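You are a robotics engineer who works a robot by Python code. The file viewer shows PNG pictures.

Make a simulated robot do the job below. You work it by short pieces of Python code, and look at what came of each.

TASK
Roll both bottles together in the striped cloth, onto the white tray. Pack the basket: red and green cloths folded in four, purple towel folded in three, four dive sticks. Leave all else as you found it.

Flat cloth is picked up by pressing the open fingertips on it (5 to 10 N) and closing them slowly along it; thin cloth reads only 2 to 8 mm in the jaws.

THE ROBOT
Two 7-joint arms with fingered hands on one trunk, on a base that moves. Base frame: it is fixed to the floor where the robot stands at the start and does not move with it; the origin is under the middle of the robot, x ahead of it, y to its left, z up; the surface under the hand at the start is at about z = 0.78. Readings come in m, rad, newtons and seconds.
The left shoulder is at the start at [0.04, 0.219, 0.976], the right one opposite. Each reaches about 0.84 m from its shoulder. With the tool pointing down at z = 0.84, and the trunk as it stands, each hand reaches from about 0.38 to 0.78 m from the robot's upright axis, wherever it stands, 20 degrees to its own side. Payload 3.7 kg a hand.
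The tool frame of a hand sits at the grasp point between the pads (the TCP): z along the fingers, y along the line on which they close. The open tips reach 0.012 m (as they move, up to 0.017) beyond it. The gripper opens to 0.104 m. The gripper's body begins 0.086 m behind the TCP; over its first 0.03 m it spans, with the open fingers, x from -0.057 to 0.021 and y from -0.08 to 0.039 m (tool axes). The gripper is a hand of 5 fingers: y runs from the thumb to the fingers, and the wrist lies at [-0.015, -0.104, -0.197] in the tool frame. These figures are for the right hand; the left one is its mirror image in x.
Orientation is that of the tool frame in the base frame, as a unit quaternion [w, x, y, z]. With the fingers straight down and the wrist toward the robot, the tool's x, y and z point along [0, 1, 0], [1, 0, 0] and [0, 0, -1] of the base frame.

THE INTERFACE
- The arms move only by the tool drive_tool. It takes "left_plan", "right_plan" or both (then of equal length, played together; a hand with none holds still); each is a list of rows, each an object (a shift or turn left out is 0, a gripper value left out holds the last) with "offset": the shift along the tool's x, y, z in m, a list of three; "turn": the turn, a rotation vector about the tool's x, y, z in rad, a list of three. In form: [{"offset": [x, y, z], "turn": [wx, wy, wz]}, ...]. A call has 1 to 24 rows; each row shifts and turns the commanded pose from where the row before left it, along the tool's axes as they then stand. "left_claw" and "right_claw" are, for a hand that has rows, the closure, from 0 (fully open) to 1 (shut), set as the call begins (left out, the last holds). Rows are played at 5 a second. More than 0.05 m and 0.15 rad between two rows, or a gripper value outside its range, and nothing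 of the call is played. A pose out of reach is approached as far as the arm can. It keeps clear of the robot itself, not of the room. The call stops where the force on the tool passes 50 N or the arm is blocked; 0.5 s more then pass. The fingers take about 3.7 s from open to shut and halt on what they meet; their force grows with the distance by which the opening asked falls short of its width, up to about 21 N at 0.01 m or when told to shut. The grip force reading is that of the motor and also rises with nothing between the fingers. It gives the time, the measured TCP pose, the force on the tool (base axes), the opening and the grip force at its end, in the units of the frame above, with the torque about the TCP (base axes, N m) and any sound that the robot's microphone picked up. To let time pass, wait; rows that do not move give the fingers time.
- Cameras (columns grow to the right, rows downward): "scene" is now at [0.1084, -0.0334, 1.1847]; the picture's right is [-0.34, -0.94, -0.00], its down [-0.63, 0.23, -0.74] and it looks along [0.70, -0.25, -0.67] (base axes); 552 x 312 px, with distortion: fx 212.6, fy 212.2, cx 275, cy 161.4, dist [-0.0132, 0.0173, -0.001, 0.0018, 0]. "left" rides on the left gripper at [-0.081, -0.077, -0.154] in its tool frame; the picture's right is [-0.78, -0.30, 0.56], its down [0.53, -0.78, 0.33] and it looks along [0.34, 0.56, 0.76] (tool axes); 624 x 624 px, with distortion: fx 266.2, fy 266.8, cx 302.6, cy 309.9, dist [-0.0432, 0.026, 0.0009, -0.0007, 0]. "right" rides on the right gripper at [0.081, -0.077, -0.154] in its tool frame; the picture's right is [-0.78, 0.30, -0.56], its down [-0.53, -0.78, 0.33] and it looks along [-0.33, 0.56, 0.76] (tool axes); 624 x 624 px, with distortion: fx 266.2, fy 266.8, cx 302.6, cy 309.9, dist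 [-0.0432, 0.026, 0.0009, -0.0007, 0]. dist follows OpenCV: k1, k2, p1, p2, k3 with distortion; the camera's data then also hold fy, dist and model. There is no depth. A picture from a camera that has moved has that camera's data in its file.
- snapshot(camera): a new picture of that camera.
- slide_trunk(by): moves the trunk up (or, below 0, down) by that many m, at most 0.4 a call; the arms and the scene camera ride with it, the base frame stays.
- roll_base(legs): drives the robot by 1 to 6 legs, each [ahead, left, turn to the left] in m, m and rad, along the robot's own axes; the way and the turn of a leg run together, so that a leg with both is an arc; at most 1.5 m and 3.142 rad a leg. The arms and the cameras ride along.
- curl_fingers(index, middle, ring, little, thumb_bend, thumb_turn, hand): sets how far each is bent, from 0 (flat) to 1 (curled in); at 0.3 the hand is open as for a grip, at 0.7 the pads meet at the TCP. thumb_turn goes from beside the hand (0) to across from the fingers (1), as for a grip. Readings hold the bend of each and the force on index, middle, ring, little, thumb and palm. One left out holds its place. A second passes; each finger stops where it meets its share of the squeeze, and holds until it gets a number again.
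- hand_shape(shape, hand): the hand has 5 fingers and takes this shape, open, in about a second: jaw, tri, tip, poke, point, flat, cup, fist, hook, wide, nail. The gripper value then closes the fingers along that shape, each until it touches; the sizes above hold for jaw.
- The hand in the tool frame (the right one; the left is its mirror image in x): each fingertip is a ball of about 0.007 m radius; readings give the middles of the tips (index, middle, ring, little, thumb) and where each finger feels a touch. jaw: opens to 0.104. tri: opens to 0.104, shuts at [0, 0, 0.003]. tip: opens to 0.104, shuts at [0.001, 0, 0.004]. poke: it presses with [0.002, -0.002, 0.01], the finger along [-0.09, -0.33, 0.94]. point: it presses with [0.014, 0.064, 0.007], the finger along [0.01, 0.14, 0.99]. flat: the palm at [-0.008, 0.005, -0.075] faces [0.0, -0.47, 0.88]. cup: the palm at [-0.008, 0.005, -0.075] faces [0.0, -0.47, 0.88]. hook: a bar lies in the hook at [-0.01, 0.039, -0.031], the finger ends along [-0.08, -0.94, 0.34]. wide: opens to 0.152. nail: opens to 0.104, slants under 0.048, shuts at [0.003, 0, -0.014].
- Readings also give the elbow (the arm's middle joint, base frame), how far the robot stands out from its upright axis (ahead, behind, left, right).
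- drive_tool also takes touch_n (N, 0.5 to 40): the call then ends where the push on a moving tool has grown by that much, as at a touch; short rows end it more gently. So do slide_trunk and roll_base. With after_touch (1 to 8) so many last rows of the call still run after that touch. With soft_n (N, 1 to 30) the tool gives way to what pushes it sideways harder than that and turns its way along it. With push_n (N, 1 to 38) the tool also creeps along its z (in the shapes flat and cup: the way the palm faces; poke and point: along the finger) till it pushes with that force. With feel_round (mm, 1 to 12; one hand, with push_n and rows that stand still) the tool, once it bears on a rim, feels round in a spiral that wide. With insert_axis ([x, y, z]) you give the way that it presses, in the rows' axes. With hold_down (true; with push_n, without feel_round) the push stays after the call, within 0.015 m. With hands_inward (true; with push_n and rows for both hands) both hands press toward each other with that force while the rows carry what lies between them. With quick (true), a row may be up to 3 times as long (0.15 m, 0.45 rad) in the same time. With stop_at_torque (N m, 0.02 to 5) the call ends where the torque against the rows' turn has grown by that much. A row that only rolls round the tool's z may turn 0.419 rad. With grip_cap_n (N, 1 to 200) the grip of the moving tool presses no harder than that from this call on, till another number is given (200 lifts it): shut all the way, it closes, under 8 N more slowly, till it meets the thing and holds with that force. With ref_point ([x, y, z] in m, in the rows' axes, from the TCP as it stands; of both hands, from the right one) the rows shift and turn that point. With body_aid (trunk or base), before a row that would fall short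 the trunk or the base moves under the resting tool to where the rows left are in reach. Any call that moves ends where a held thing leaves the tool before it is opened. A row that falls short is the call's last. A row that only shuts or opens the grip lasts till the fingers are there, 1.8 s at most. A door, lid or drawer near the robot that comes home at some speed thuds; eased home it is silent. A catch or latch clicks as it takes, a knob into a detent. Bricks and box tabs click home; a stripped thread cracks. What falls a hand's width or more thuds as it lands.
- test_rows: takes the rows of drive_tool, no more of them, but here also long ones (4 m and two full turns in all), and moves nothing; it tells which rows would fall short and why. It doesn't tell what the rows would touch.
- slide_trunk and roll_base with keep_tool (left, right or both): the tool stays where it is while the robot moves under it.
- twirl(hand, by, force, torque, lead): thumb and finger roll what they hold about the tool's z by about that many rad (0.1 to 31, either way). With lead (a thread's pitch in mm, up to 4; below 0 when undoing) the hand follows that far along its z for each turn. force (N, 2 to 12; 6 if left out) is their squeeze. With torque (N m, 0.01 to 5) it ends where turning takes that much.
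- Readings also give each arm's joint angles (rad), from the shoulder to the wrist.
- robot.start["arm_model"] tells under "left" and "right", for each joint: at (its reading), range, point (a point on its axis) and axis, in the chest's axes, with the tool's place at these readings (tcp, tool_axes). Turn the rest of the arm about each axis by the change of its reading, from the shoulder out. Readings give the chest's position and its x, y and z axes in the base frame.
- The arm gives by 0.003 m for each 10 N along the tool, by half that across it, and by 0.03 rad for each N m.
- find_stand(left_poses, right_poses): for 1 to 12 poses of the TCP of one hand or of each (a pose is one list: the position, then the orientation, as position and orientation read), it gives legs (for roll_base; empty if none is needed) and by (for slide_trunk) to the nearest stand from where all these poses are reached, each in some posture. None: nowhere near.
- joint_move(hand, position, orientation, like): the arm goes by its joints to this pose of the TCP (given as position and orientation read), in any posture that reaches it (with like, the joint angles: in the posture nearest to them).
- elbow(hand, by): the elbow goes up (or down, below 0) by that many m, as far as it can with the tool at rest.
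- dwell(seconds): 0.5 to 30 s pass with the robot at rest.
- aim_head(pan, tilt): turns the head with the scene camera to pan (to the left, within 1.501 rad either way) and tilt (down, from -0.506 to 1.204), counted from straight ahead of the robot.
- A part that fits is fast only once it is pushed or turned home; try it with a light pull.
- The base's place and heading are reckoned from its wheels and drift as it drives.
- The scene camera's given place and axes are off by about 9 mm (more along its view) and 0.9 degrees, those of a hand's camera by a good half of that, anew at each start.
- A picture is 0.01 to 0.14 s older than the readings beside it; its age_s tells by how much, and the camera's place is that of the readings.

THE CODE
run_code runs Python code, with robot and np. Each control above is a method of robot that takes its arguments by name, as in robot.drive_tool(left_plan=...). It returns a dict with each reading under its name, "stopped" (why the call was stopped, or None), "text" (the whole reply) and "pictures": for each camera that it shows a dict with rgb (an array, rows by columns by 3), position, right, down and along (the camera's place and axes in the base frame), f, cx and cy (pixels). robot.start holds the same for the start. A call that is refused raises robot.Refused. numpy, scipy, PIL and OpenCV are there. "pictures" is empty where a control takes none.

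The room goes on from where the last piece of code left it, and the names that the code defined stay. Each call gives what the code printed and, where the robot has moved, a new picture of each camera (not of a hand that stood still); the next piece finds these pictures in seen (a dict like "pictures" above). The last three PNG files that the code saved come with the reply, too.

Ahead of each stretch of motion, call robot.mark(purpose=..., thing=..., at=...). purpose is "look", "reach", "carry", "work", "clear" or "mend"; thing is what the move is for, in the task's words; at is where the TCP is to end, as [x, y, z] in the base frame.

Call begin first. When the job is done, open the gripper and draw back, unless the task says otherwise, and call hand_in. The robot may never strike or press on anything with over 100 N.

Request:
begin()

```text
The code runs in /workdir/runs/start0.
clock: 0.0
left_position: [0.4872, 0.0313, 0.9347]
left_orientation: [-0.001, 0.708, 0.707, -0.001]
left_wrist_force: [0.0, 0.0, 0.0]
left_wrist_torque: [0.0, 0.0, 0.0]
left_width: 0.1036
left_grip_force: 0.0
left_shape: jaw
left_bend: [0.3, 0.3, 0.3, 0.3, 0.3, 0.97]
left_finger forces: [0.0, 0.0, 0.0, 0.0, 0.0, 0.0]
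left_fingertips: [[-0.0064, 0.0583, 0.0027], [0.0107, 0.0587, 0.0046], [0.0276, 0.0601, 0.0], [0.0426, 0.0571, -0.0191], [-0.0001, -0.0599, 0.0019]]
left_joint angles: [1.826, 0.405, -1.358, 1.787, 1.234, -1.695, 1.323]
left_elbow: [0.329, 0.326, 1.0559]
right_position: [0.4386, -0.3931, 0.9816]
right_orientation: [0.0, 0.704, 0.71, 0.0]
right_wrist_force: [0.0, 0.0, 0.0]
right_wrist_torque: [0.0, 0.0, 0.0]
right_width: 0.1036
right_grip_force: 0.0
right_shape: jaw
right_bend: [0.3, 0.3, 0.3, 0.3, 0.3, 0.97]
right_finger forces: [0.0, 0.0, 0.0, 0.0, 0.1, 0.1]
right_fingertips: [[0.0058, 0.0582, 0.003], [-0.0101, 0.059, 0.0048], [-0.029, 0.0587, -0.0006], [-0.0436, 0.0569, -0.019], [0.0, -0.0591, 0.0019]]
right_joint angles: [-0.019, 2.023, 0.353, 1.831, 1.847, -1.143, 0.419]
right_elbow: [0.062, -0.5013, 1.1201]
trunk travel left (down, up): [-0.213, 0.259]
robot x, y, heading: [0.0002, -0.0007, 0.004]
stands out: [0.56, 0.43, 0.39, 0.58]
chest position: [0.0007, -0.0014, 0.9756]
chest axes: [[1.0, 0.0, -0.0009], [0.0, 1.0, 0.0015], [0.0009, -0.0015, 1.0]]
head pan, tilt: [-0.347, 0.738]
at 0 s; pictures: scene, right, left
```

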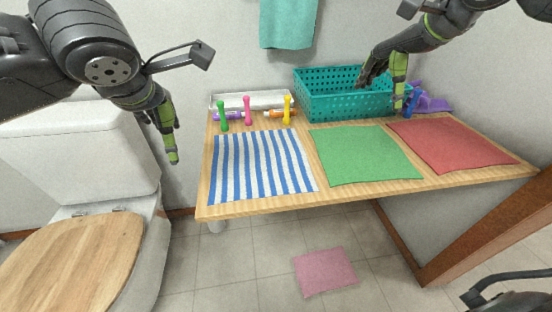

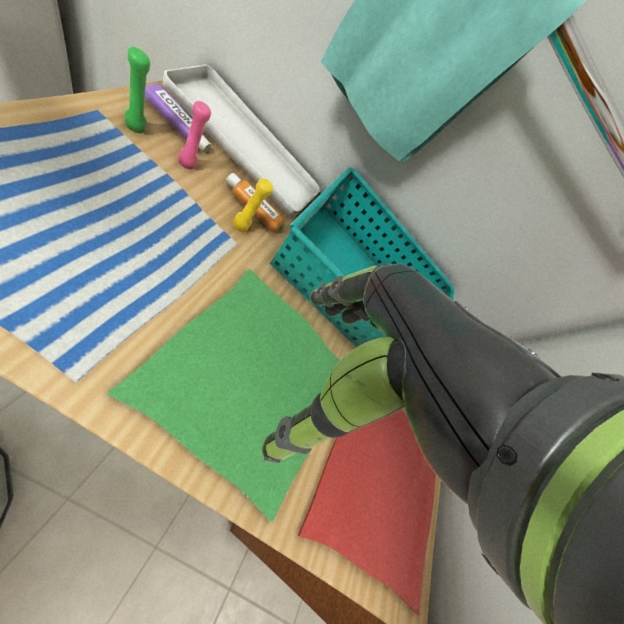

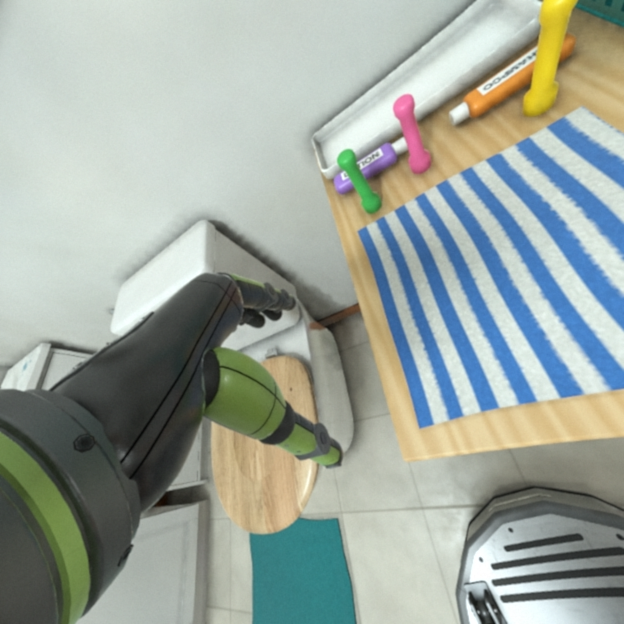

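```python
import numpy as np, cv2, json
from PIL import Image
S=robot.start
print(S.keys())
for k,v in S['pictures'].items():
    print(k,{a:(b if a!='rgb' else b.shape) for a,b in v.items()})
print(json.dumps(S['arm_model'],default=lambda o:np.array(o).tolist()))
def save(img,name,scale=1,box=None):
    im=Image.fromarray(np.asarray(img).astype(np.uint8))
    if box: im=im.crop(box)
    if scale!=1: im=im.resize((int(im.width*scale),int(im.height*scale)),Image.LANCZOS)
    im.save(name)
save(S['pictures']['scene']['rgb'],'a.png',4,(180,40,552,240))
save(S['pictures']['right']['rgb'],'b.png',2)
```

```text
dict_keys(['stopped', 'text', 'clock', 'left_position', 'left_orientation', 'left_wrist_force', 'left_wrist_torque', 'left_width', 'left_grip_force', 'left_shape', 'left_bend', 'left_finger forces', 'left_fingertips', 'left_joint angles', 'left_elbow', 'right_position', 'right_orientation', 'right_wrist_force', 'right_wrist_torque', 'right_width', 'right_grip_force', 'right_shape', 'right_bend', 'right_finger forces', 'right_fingertips', 'right_joint angles', 'right_elbow', 'trunk travel left (down, up)', 'robot x, y, heading', 'stands out', 'chest position', 'chest axes', 'head pan, tilt', 'pictures', 'arm_model'])
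scene {'position': array([ 0.1084, -0.0334,  1.1847]), 'right': array([-0.3397, -0.9405, -0.0011]), 'down': array([-0.6334,  0.2297, -0.739 ]), 'along': array([ 0.6953, -0.2503, -0.6737]), 'f': 212.6, 'cx': 275.0, 'cy': 161.4, 'fy': 212.2, 'dist': array([-0.0132,  0.0173, -0.001 ,  0.0018,  0.    ]), 'model': 'radial', 'age_s': 0.034, 'rgb': (312, 552, 3)}
right {'position': array([ 0.3595, -0.3134,  1.1354]), 'right': array([ 0.3021, -0.7738,  0.5567]), 'down': array([-0.7723, -0.5411, -0.333 ]), 'along': array([ 0.5589, -0.3293, -0.7611]), 'f': 266.2, 'cx': 302.6, 'cy': 309.9, 'fy': 266.8, 'dist': array([-0.0432,  0.026 ,  0.0009, -0.0007,  0.    ]), 'model': 'radial', 'age_s': 0.056, 'rgb': (624, 624, 3)}
left {'position': array([ 0.411 , -0.0508,  1.0898]), 'right': array([-0.2992, -0.7754, -0.5561]), 'down': array([-0.7774,  0.536 , -0.329 ]), 'along': array([ 0.5532,  0.3339, -0.7632]), 'f': 266.2, 'cx': 302.6, 'cy': 309.9, 'fy': 266.8, 'dist': array([-0.0432,  0.026 ,  0.0009, -0.0007,  0.    ]), 'model': 'radial', 'age_s': 0.036, 'rgb': (624, 624, 3)}
{"left": {"at": [1.82544, 0.40439, -1.35734, 1.78774, 1.23325, -1.69419, 1.32313], "range": [[-1.15192, 2.96706], [-0.40143, 2.56563], [-2.56563, 2.56563], [0.03491, 2.51327], [-2.86234, 2.86234], [-2.00713, 2.00713], [-3.00197, 3.00197]], "point": [[0.0391, 0.1521, 0.0004], [0.0391, 0.2206, 0.0003], [0.1238, 0.2581, 0.0223], [0.3276, 0.3276, 0.0799], [0.3576, 0.2413, 0.1088], [0.3814, 0.0498, 0.1579], [0.4144, 0.0497, 0.1139]], "axis": [[0.0, -1.0, 0.0015], [-0.2527, 0.0015, 0.9675], [-0.8895, -0.3938, -0.2317], [0.3276, -0.1962, -0.9242], [-0.1197, 0.9617, -0.2466], [-0.7758, -0.2456, -0.5813], [-0.6001, 0.0025, 0.7999]], "slides": [false, false, false, false, false, false, false], "tcp": [0.4854, 0.0343, -0.0395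], "tool_axes": [[0.0012, 1.0, -0.0022], [1.0, -0.0012, -0.0021], [-0.0021, -0.0022, -1.0]]}, "right": {"at": [-0.01937, 2.02249, 0.35343, 1.83155, 1.84726, -1.14389, 0.41853], "range": [[-1.15192, 2.96706], [-0.40143, 2.56563], [-2.56563, 2.56563], [0.03491, 2.51327], [-2.86234, 2.86234], [-2.00713, 2.00713], [-3.00197, 3.00197]], "point": [[0.0391, -0.1491, 0.0009], [0.0391, -0.2176, 0.001], [0.0399, -0.3032, 0.0426], [0.0606, -0.4998, 0.1457], [0.1508, -0.4809, 0.1717], [0.332, -0.4057, 0.2058], [0.3652, -0.4055, 0.1619]], "axis": [[0.0, -1.0, 0.0015], [-0.9998, 0.0, 0.0184], [0.008, -0.899, 0.4378], [-0.3305, 0.4109, 0.8497], [0.9098, 0.3781, 0.171], [0.3317, -0.9102, 0.248], [0.6037, 0.0028, -0.7972]], "slides": [false, false, false, false, false, false, false], "tcp": [0.4368, -0.3903, 0.0087], "tool_axes": [[-0.0084, 1.0, -0.0028], [1.0, 0.0084, 0.0024], [0.0024, -0.0028, -1.0]]}}
at 0 s; pictures: a.png, b.png
```

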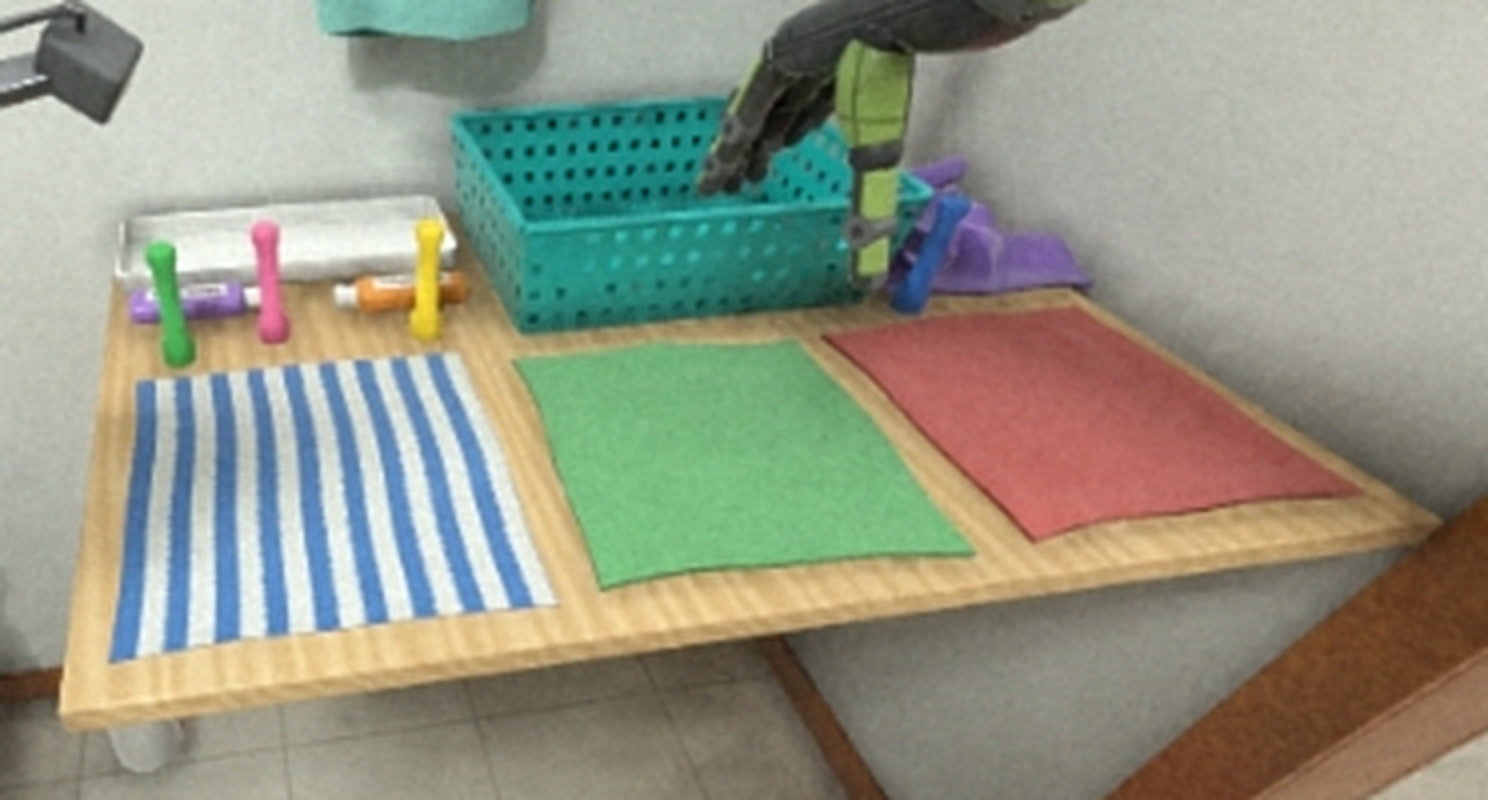

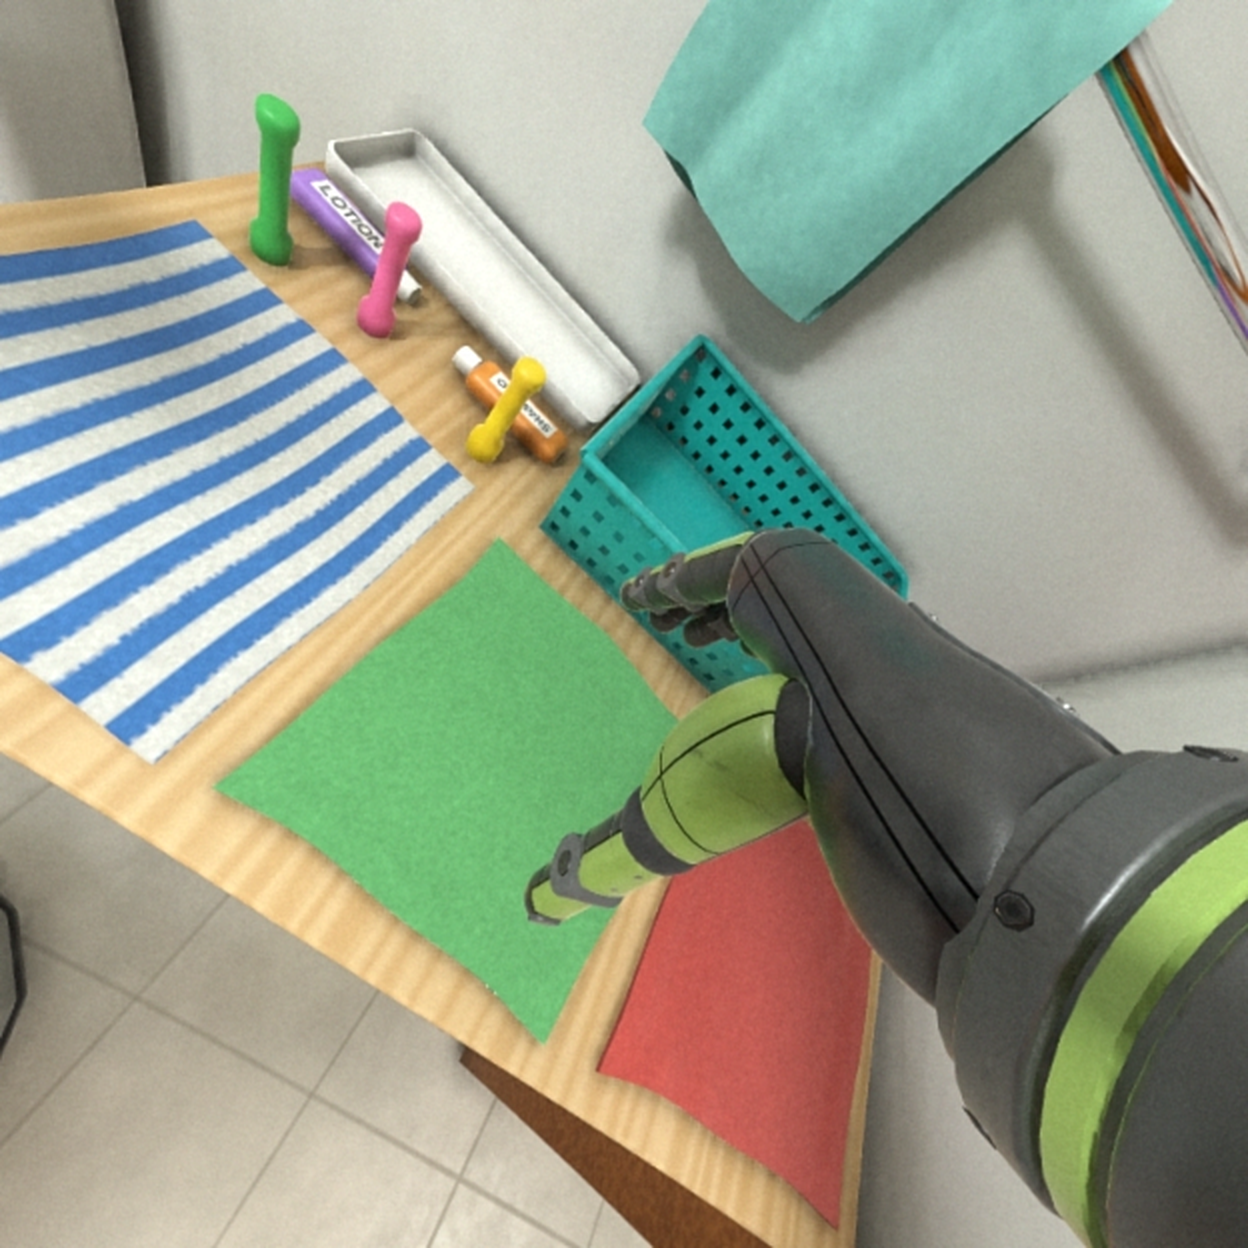

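```python
from scipy.spatial.transform import Rotation as Rot
def K_(c): return np.array([[c['f'],0,c['cx']],[0,c.get('fy',c['f']),c['cy']],[0,0,1.]])
def Rc(c): 
    M=np.stack([c['right'],c['down'],c['along']],1).astype(float)
    u,s,vt=np.linalg.svd(M); return u@vt
def ray(c,u,v):
    p=cv2.undistortPoints(np.array([[[u,v]]],float),K_(c),np.array(c['dist'],float))[0,0]
    d=Rc(c)@np.array([p[0],p[1],1.]); return np.array(c['position'],float),d/np.linalg.norm(d)
def onz(c,u,v,z):
    o,d=ray(c,u,v); return o+d*(z-o[2])/d[2]
def proj(c,P):
    P=np.atleast_2d(np.array(P,float)); Q=(P-np.array(c['position']))@Rc(c)
    x=Q[:,0]/Q[:,2]; y=Q[:,1]/Q[:,2]; k1,k2,p1,p2,k3=c['dist']; r2=x*x+y*y
    f=1+k1*r2+k2*r2*r2+k3*r2**3
    xd=x*f+2*p1*x*y+p2*(r2+2*x*x); yd=y*f+p1*(r2+2*y*y)+2*p2*x*y
    uv=np.stack([c['f']*xd+c['cx'],c.get('fy',c['f'])*yd+c['cy']],1)
    uv[(Q[:,2]<=0.01)|(r2>4)]=-1000
    return uv
def tri(obs):
    A=np.zeros((3,3));b=np.zeros(3);rs=[]
    for c,u,v in obs:
        o,d=ray(c,u,v); M=np.eye(3)-np.outer(d,d); A+=M;b+=M@o; rs.append((o,M))
    p=np.linalg.solve(A,b); return p,[float(np.linalg.norm(M@(p-o))) for o,M in rs]
def ortho(c,z=0.78,xr=(0.25,0.9),yr=(-0.95,0.1),res=0.001,name=None,grid=0.05):
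    xs=np.arange(xr[1],xr[0],-res); ys=np.arange(yr[1],yr[0],-res)
    X,Y=np.meshgrid(xs,ys,indexing='ij')
    uv=proj(c,np.stack([X.ravel(),Y.ravel(),np.full(X.size,z)],1)).reshape(X.shape+(2,)).astype(np.float32)
    im=cv2.remap(np.ascontiguousarray(c['rgb']).astype(np.uint8),uv[...,0],uv[...,1],cv2.INTER_CUBIC)
    if grid:
        ov=im.copy()
        for x in np.arange(np.ceil(xr[0]/grid-1e-6)*grid,xr[1],grid):
            r=int(round((xr[1]-x)/res)); cv2.line(ov,(0,r),(im.shape[1],r),(0,0,0),1)
        for y in np.arange(np.ceil(yr[0]/grid-1e-6)*grid,yr[1],grid):
            q=int(round((yr[1]-y)/res)); cv2.line(ov,(q,0),(q,im.shape[0]),(0,0,0),1)
        im=cv2.addWeighted(im,0.7,ov,0.3,0)
        for x in np.arange(np.ceil(xr[0]/grid-1e-6)*grid,xr[1],grid):
            r=int(round((xr[1]-x)/res)); cv2.putText(im,'%.2f'%x,(2,r-2),0,0.4,(255,0,0),1)
        for y in np.arange(np.ceil(yr[0]/grid-1e-6)*grid,yr[1],grid):
            q=int(round((yr[1]-y)/res)); cv2.putText(im,'%.2f'%y,(q-18,im.shape[0]-4),0,0.4,(255,0,0),1)
    if name: Image.fromarray(im).save(name)
    return im
P0=S['pictures']
ortho(P0['scene'],name='a.png',res=0.0008);ortho(P0['right'],name='b.png',res=0.0008);ortho(P0['left'],name='c.png',res=0.0008)
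print(tri([(P0['right'],97.5,110.5),(P0['left'],358.5,230.5),(P0['scene'],180+138/4,40+381/4)]))
print(tri([(P0['right'],236.5,243.5),(P0['left'],582,107),(P0['scene'],180+459/4,40+353/4)]))
```

```text
(array([ 0.71094348, -0.04524799,  0.77317312]), [0.0036454446996821905, 0.005648687530335274, 0.008418865349619121])
(array([ 0.65739796, -0.30924006,  0.77542464]), [0.0045405690347959955, 0.006485060342742927, 0.007669231214700154])
at 0 s; pictures: a.png, b.png, c.png
```

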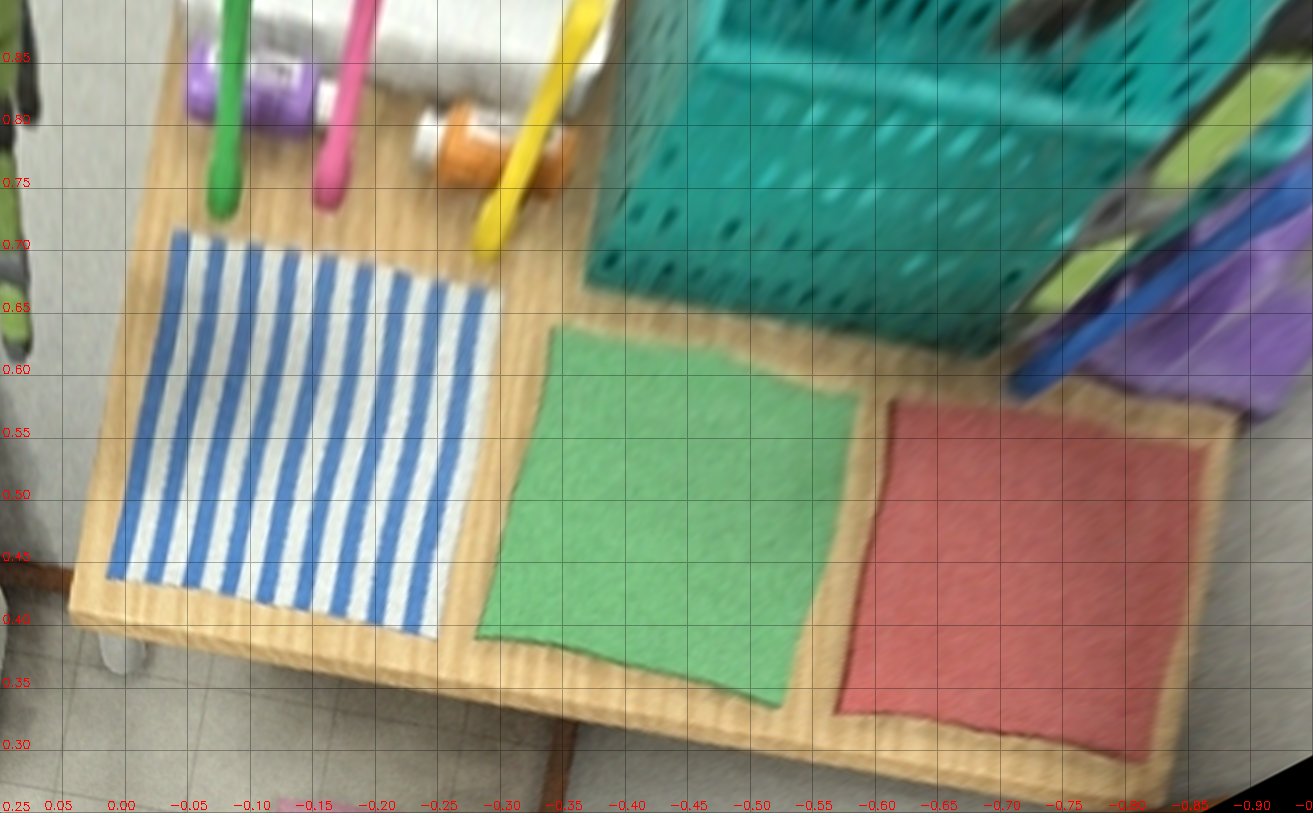

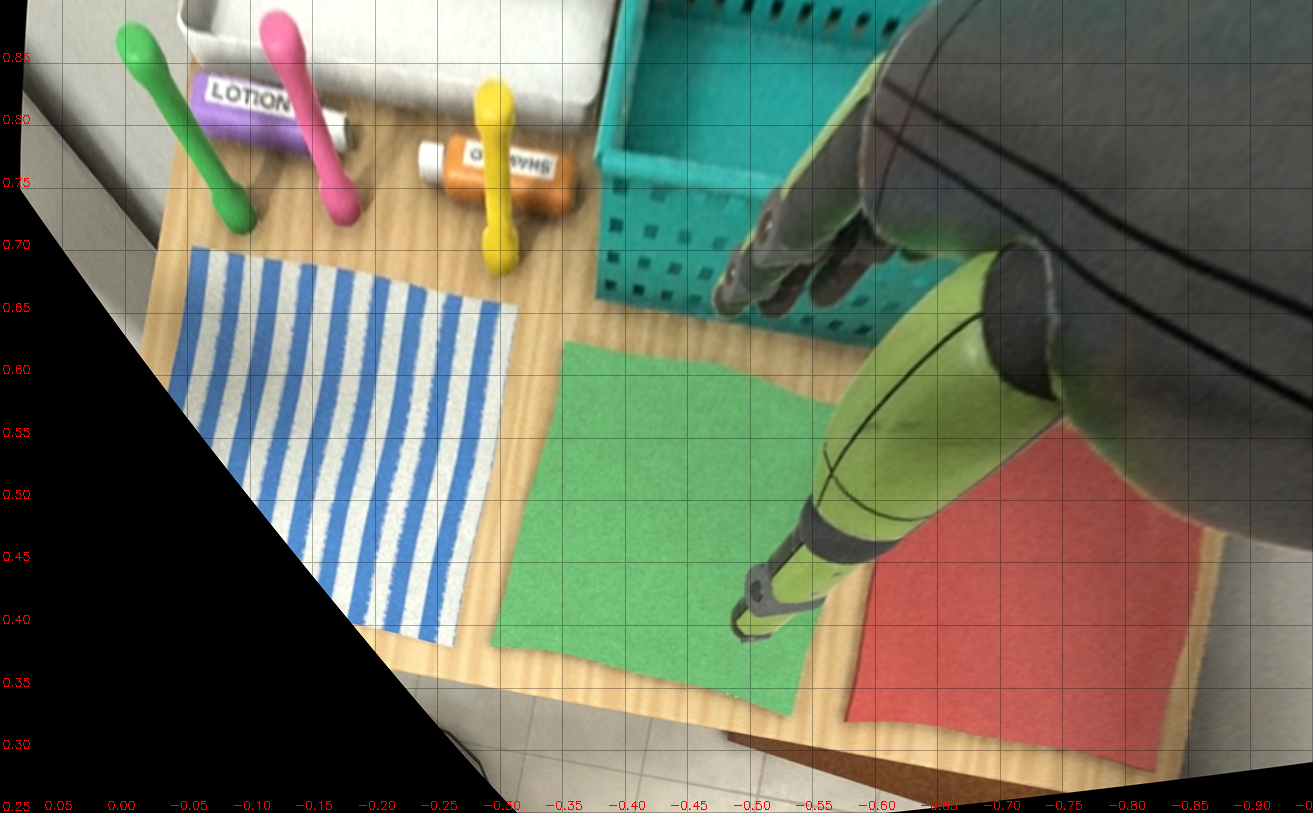

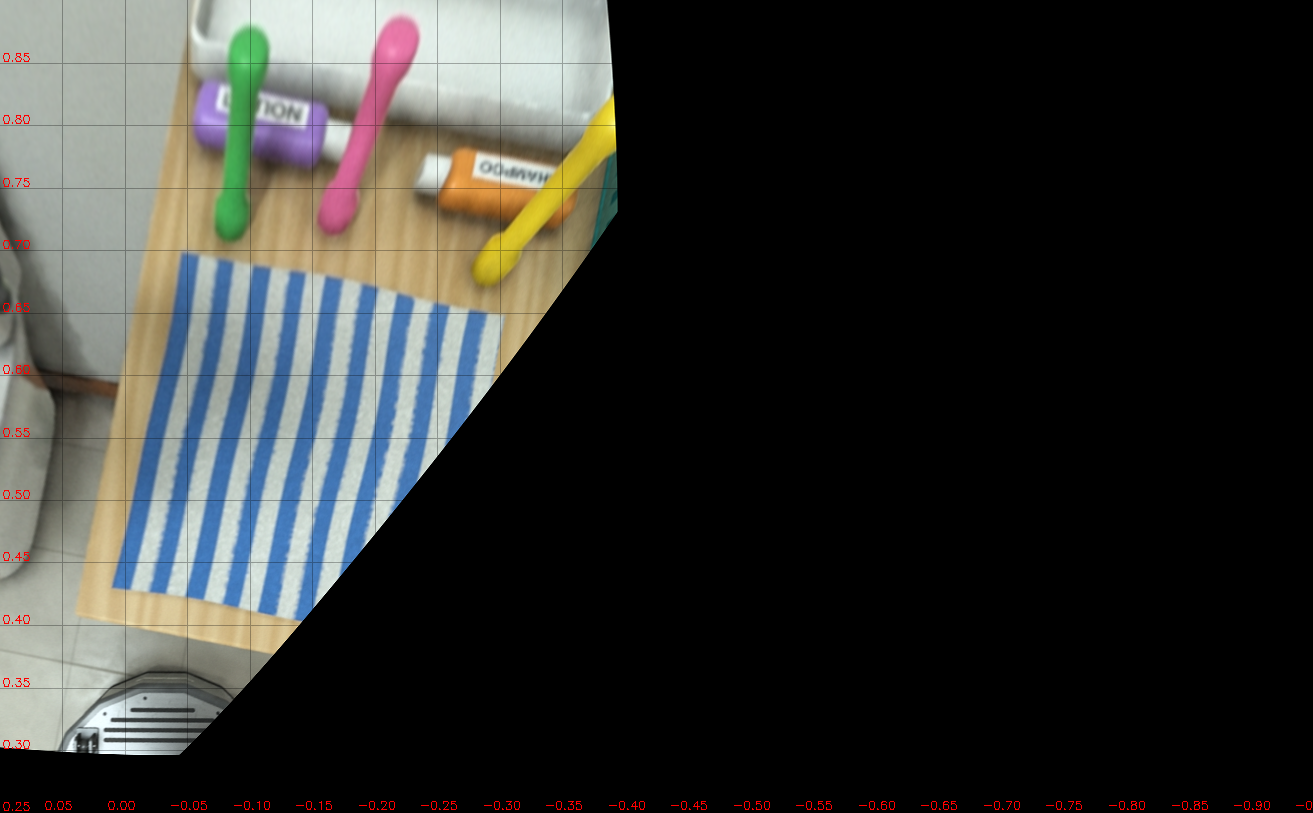

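```python
robot.mark(purpose="look",thing="room to the right of the table",at=list(S['right_position']))
r=robot.aim_head(pan=-1.2,tilt=0.7)
print(r['text'])
c=robot.snapshot(camera='scene')
print(c.keys())
PR=c['pictures']['scene']
save(PR['rgb'],'a.png',3)
```

```text
clock: 1.6
left_position: [0.4874, 0.0317, 0.9348]
left_orientation: [-0.003, 0.708, 0.706, -0.001]
left_wrist_force: [-0.1, 0.4, 0.0]
left_wrist_torque: [-0.05, 0.0, -0.03]
left_width: 0.1036
left_grip_force: 0.1
left_shape: jaw
left_bend: [0.3, 0.3, 0.3, 0.3, 0.3, 0.97]
left_finger forces: [0.0, 0.0, 0.0, 0.0, 0.0, 0.1]
left_fingertips: [[-0.0064, 0.0583, 0.0027], [0.0107, 0.0587, 0.0046], [0.0276, 0.0601, 0.0], [0.0426, 0.0571, -0.0191], [-0.0001, -0.0599, 0.0019]]
left_joint angles: [1.826, 0.405, -1.358, 1.785, 1.234, -1.695, 1.321]
left_elbow: [0.329, 0.326, 1.0559]
right_position: [0.4389, -0.3929, 0.9812]
right_orientation: [-0.001, 0.704, 0.71, 0.001]
right_wrist_force: [0.2, 0.3, 0.1]
right_wrist_torque: [-0.04, 0.02, -0.02]
right_width: 0.1036
right_grip_force: 0.0
right_shape: jaw
right_bend: [0.3, 0.3, 0.3, 0.3, 0.3, 0.97]
right_finger forces: [0.0, 0.0, 0.0, 0.1, 0.2, 0.0]
right_fingertips: [[0.0058, 0.0582, 0.003], [-0.0101, 0.059, 0.0048], [-0.029, 0.0587, -0.0006], [-0.0436, 0.0569, -0.019], [0.0, -0.0591, 0.0019]]
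right_joint angles: [-0.021, 2.023, 0.354, 1.831, 1.848, -1.143, 0.419]
right_elbow: [0.0622, -0.5011, 1.1208]
trunk travel left (down, up): [-0.213, 0.259]
robot x, y, heading: [0.0002, -0.0007, 0.004]
stands out: [0.56, 0.43, 0.39, 0.58]
chest position: [0.0006, -0.0014, 0.9756]
chest axes: [[1.0, 0.0, -0.0009], [0.0, 1.0, 0.0016], [0.0009, -0.0016, 1.0]]
head pan, tilt: [-1.201, 0.698]
dict_keys(['stopped', 'text', 'taken', 'pictures'])
at 2 s; pictures: scene, a.png
```

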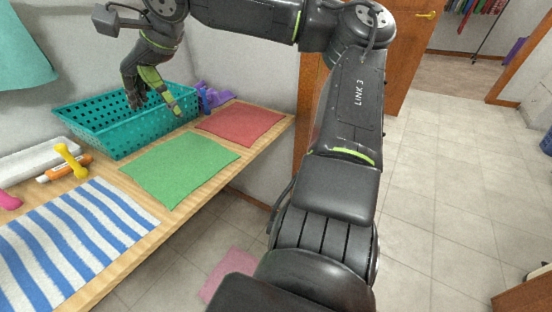

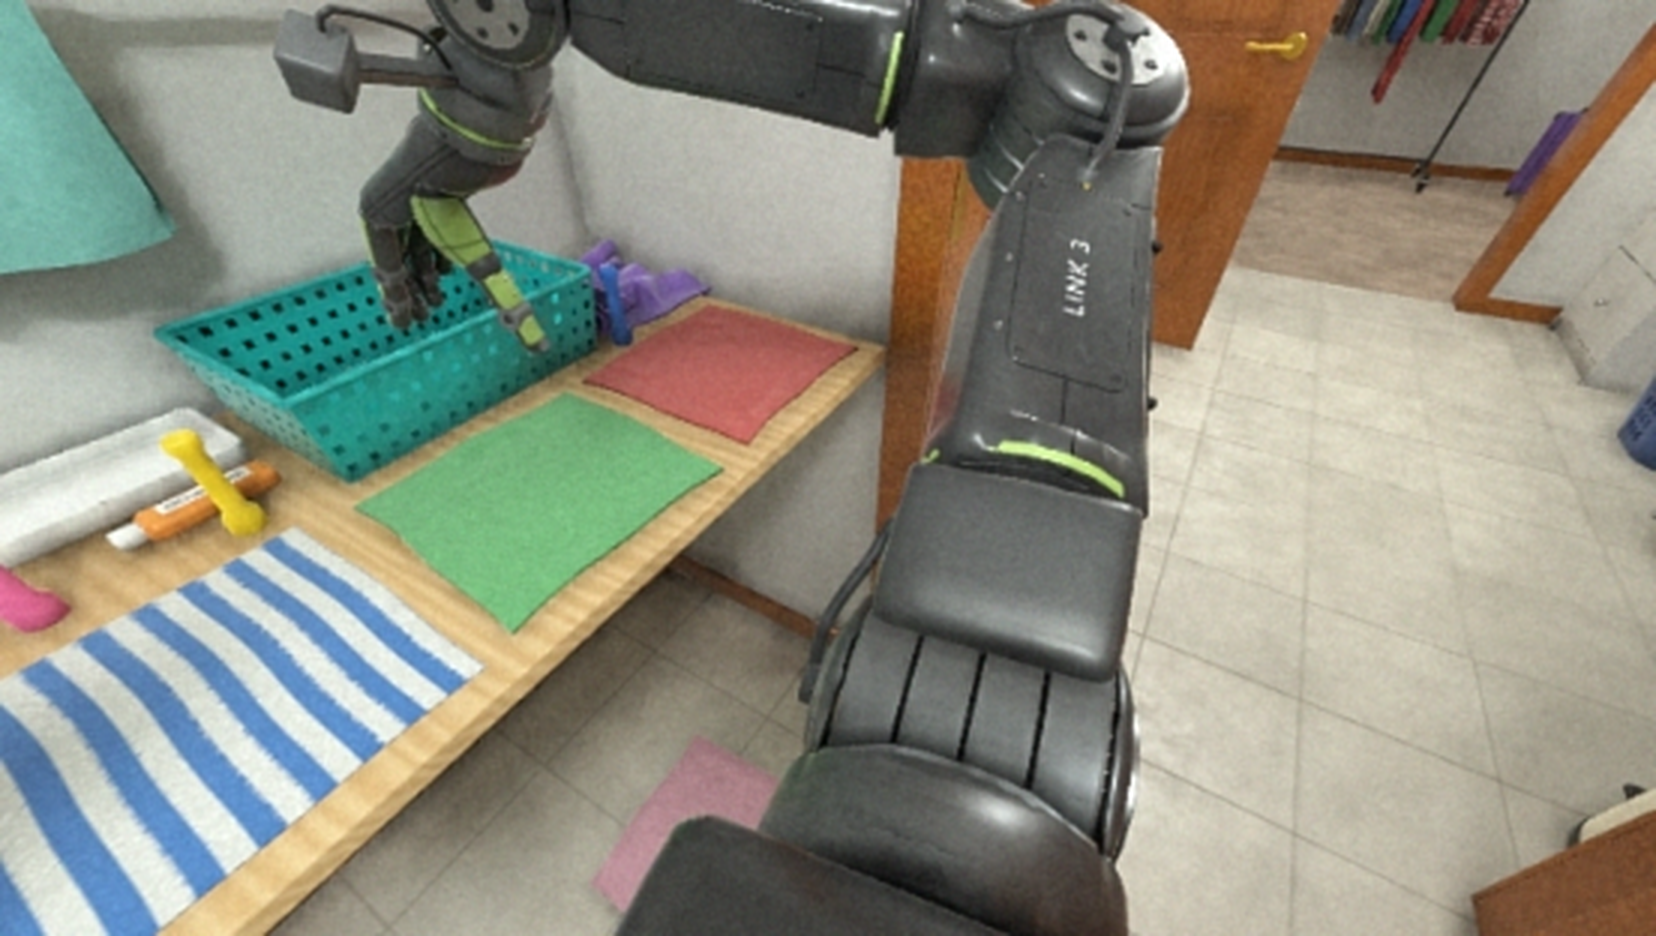

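```python
ortho(P0['scene'],z=0,xr=(-0.6,1.3),yr=(-1.5,0.8),res=0.002,name='a.png',grid=0.1)
ortho(PR,z=0,xr=(-1.0,1.3),yr=(-2.0,0.3),res=0.002,name='b.png',grid=0.1)
ortho(P0['left'],z=0,xr=(-0.6,1.3),yr=(-0.8,1.5),res=0.002,name='c.png',grid=0.1)
# table front edge
for c,pts in [(P0['left'],[(407,461),(620,437)]),(P0['right'],[(0,374),(380,622)]),(P0['scene'],[(195.5,218),(538,170)])]:
    a,b=[onz(c,u,v,0.778) for u,v in pts]; print(a,b,np.degrees(np.arctan2(a[0]-b[0],a[1]-b[1])))
```

```text
[0.40771429 0.03763047 0.778     ] [ 0.37675923 -0.11727635  0.778     ] 11.300576421714291
[ 0.36595351 -0.21031343  0.778     ] [ 0.26554656 -0.74424475  0.778     ] 10.650215012361713
[0.4132916  0.04346163 0.778     ] [ 0.25766071 -0.82725749  0.778     ] 10.133939532890158
at 2 s; pictures: a.png, b.png, c.png
```

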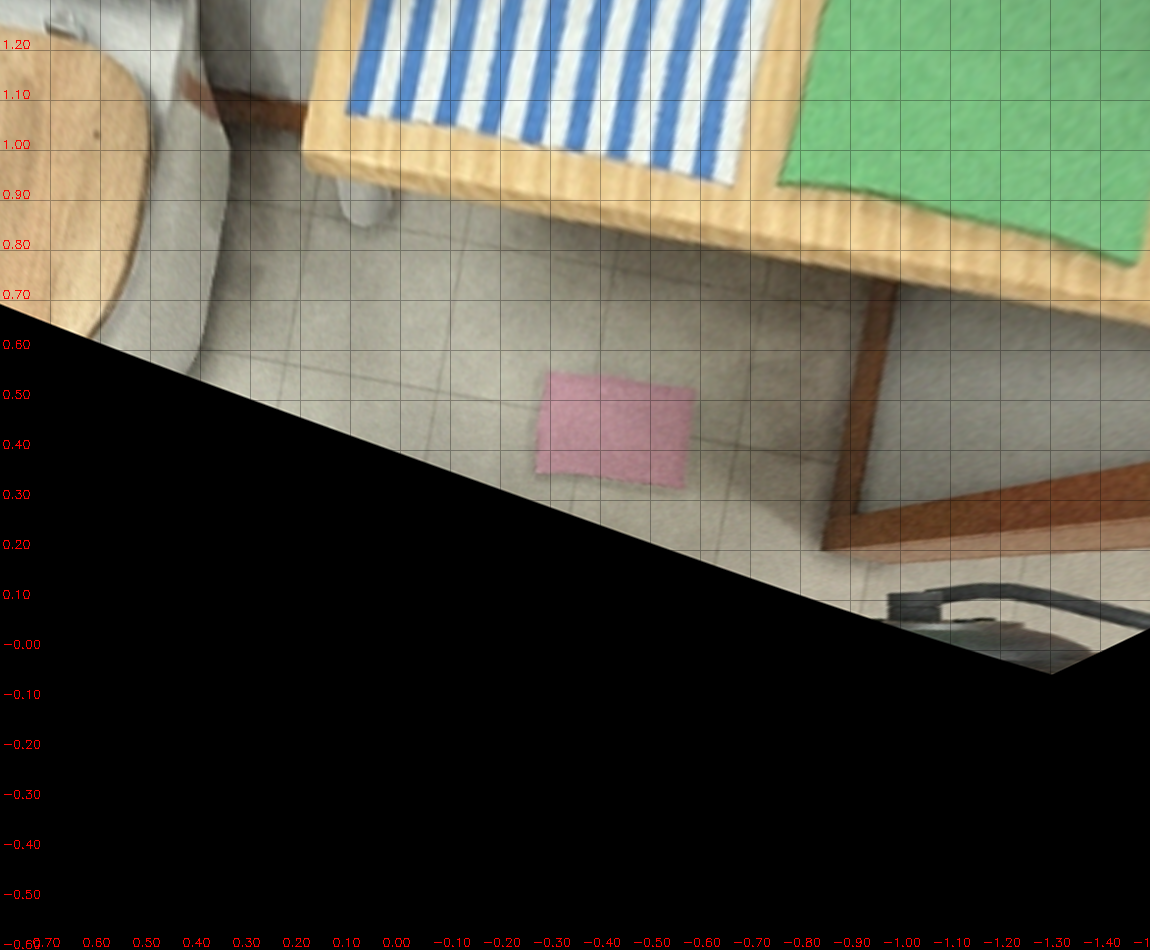

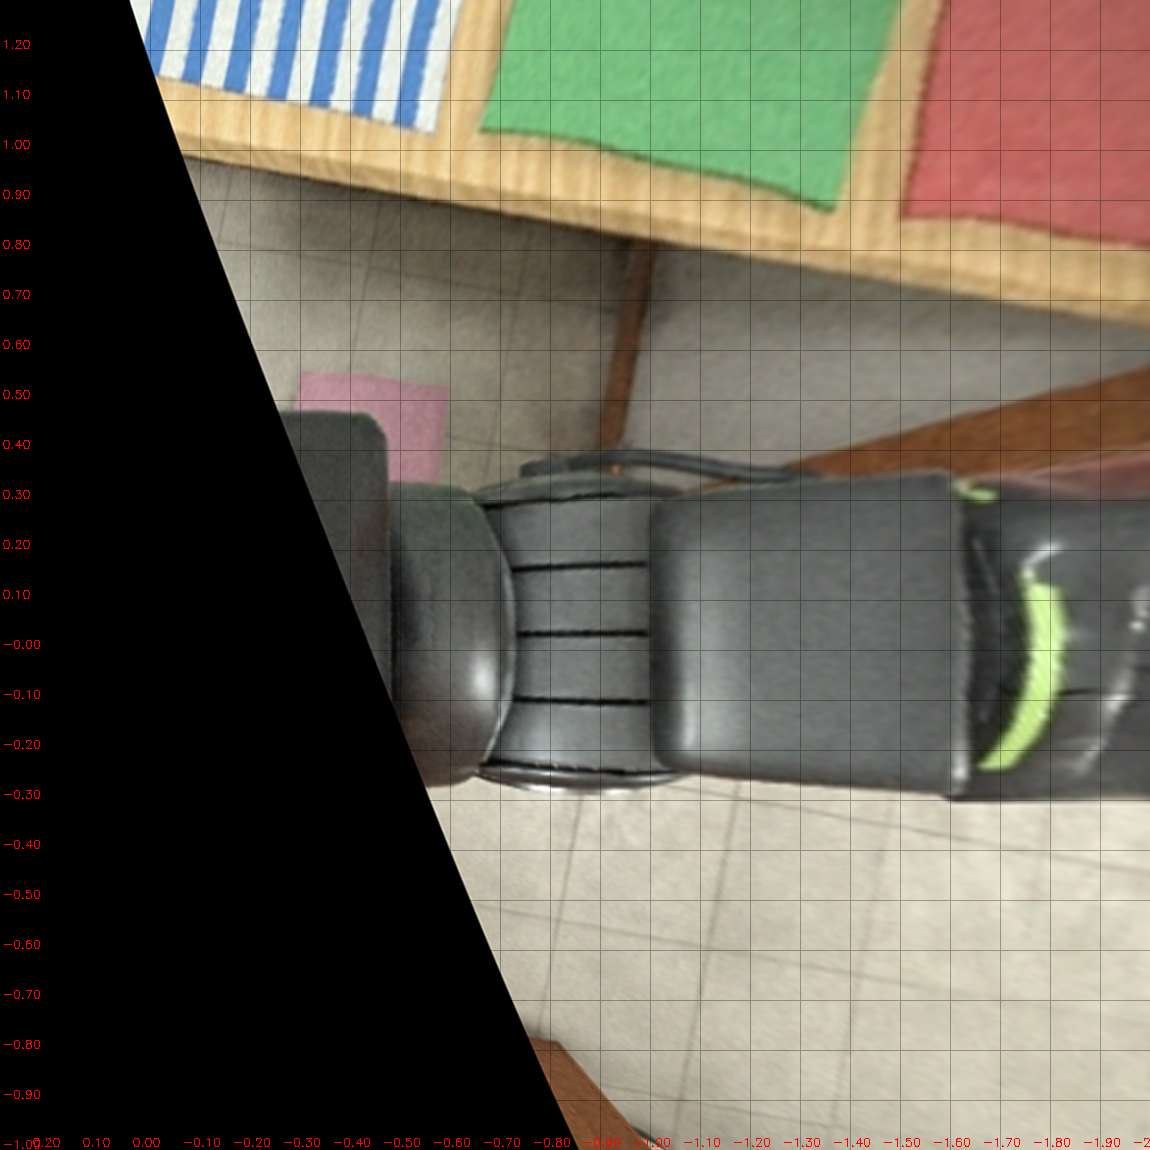

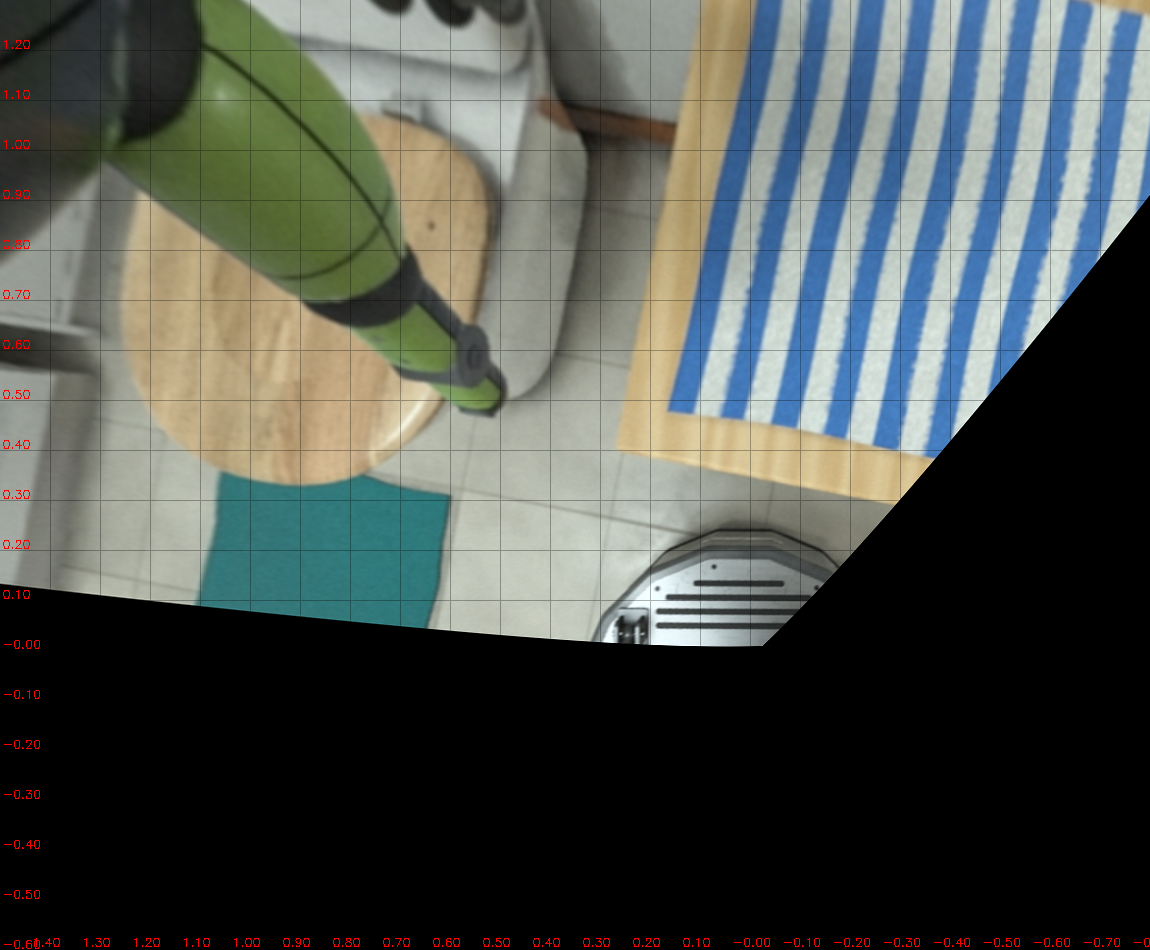

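```python
TH=np.radians(-10.6)
RT=Rot.from_euler('z',TH).as_matrix()   # table->base
def T2B(p): return RT@np.array(p,float)
def B2T(p): return RT.T@np.array(p,float)
def camT(c):
    d=dict(c)
    for k in ('position','right','down','along'): d[k]=B2T(c[k])
    return d
np.set_printoptions(precision=4,suppress=True,linewidth=160)
def zoom(c,box,s,name,step=10):
    im=Image.fromarray(np.asarray(c['rgb']).astype(np.uint8)).crop(box)
    im=np.array(im.resize((im.width*s,im.height*s),Image.BICUBIC))
    for x in range((box[0]//step+1)*step,box[2],step):
        X=int((x-box[0]+0.5)*s); cv2.line(im,(X,0),(X,8),(255,0,0),1)
        if x%(2*step)==0: cv2.putText(im,str(x),(X-12,20),0,0.4,(255,0,0),1)
    for y in range((box[1]//step+1)*step,box[3],step):
        Y=int((y-box[1]+0.5)*s); cv2.line(im,(0,Y),(8,Y),(255,0,0),1)
        if y%(2*step)==0: cv2.putText(im,str(y),(10,Y+4),0,0.4,(255,0,0),1)
    Image.fromarray(im).save(name)
zoom(P0['right'],(80,30,380,290),5,'a.png')
zoom(P0['left'],(300,0,624,250),5,'b.png')
zoom(P0['scene'],(195,55,470,150),6,'c.png')
```

```text
at 2 s; pictures: a.png, b.png, c.png
```

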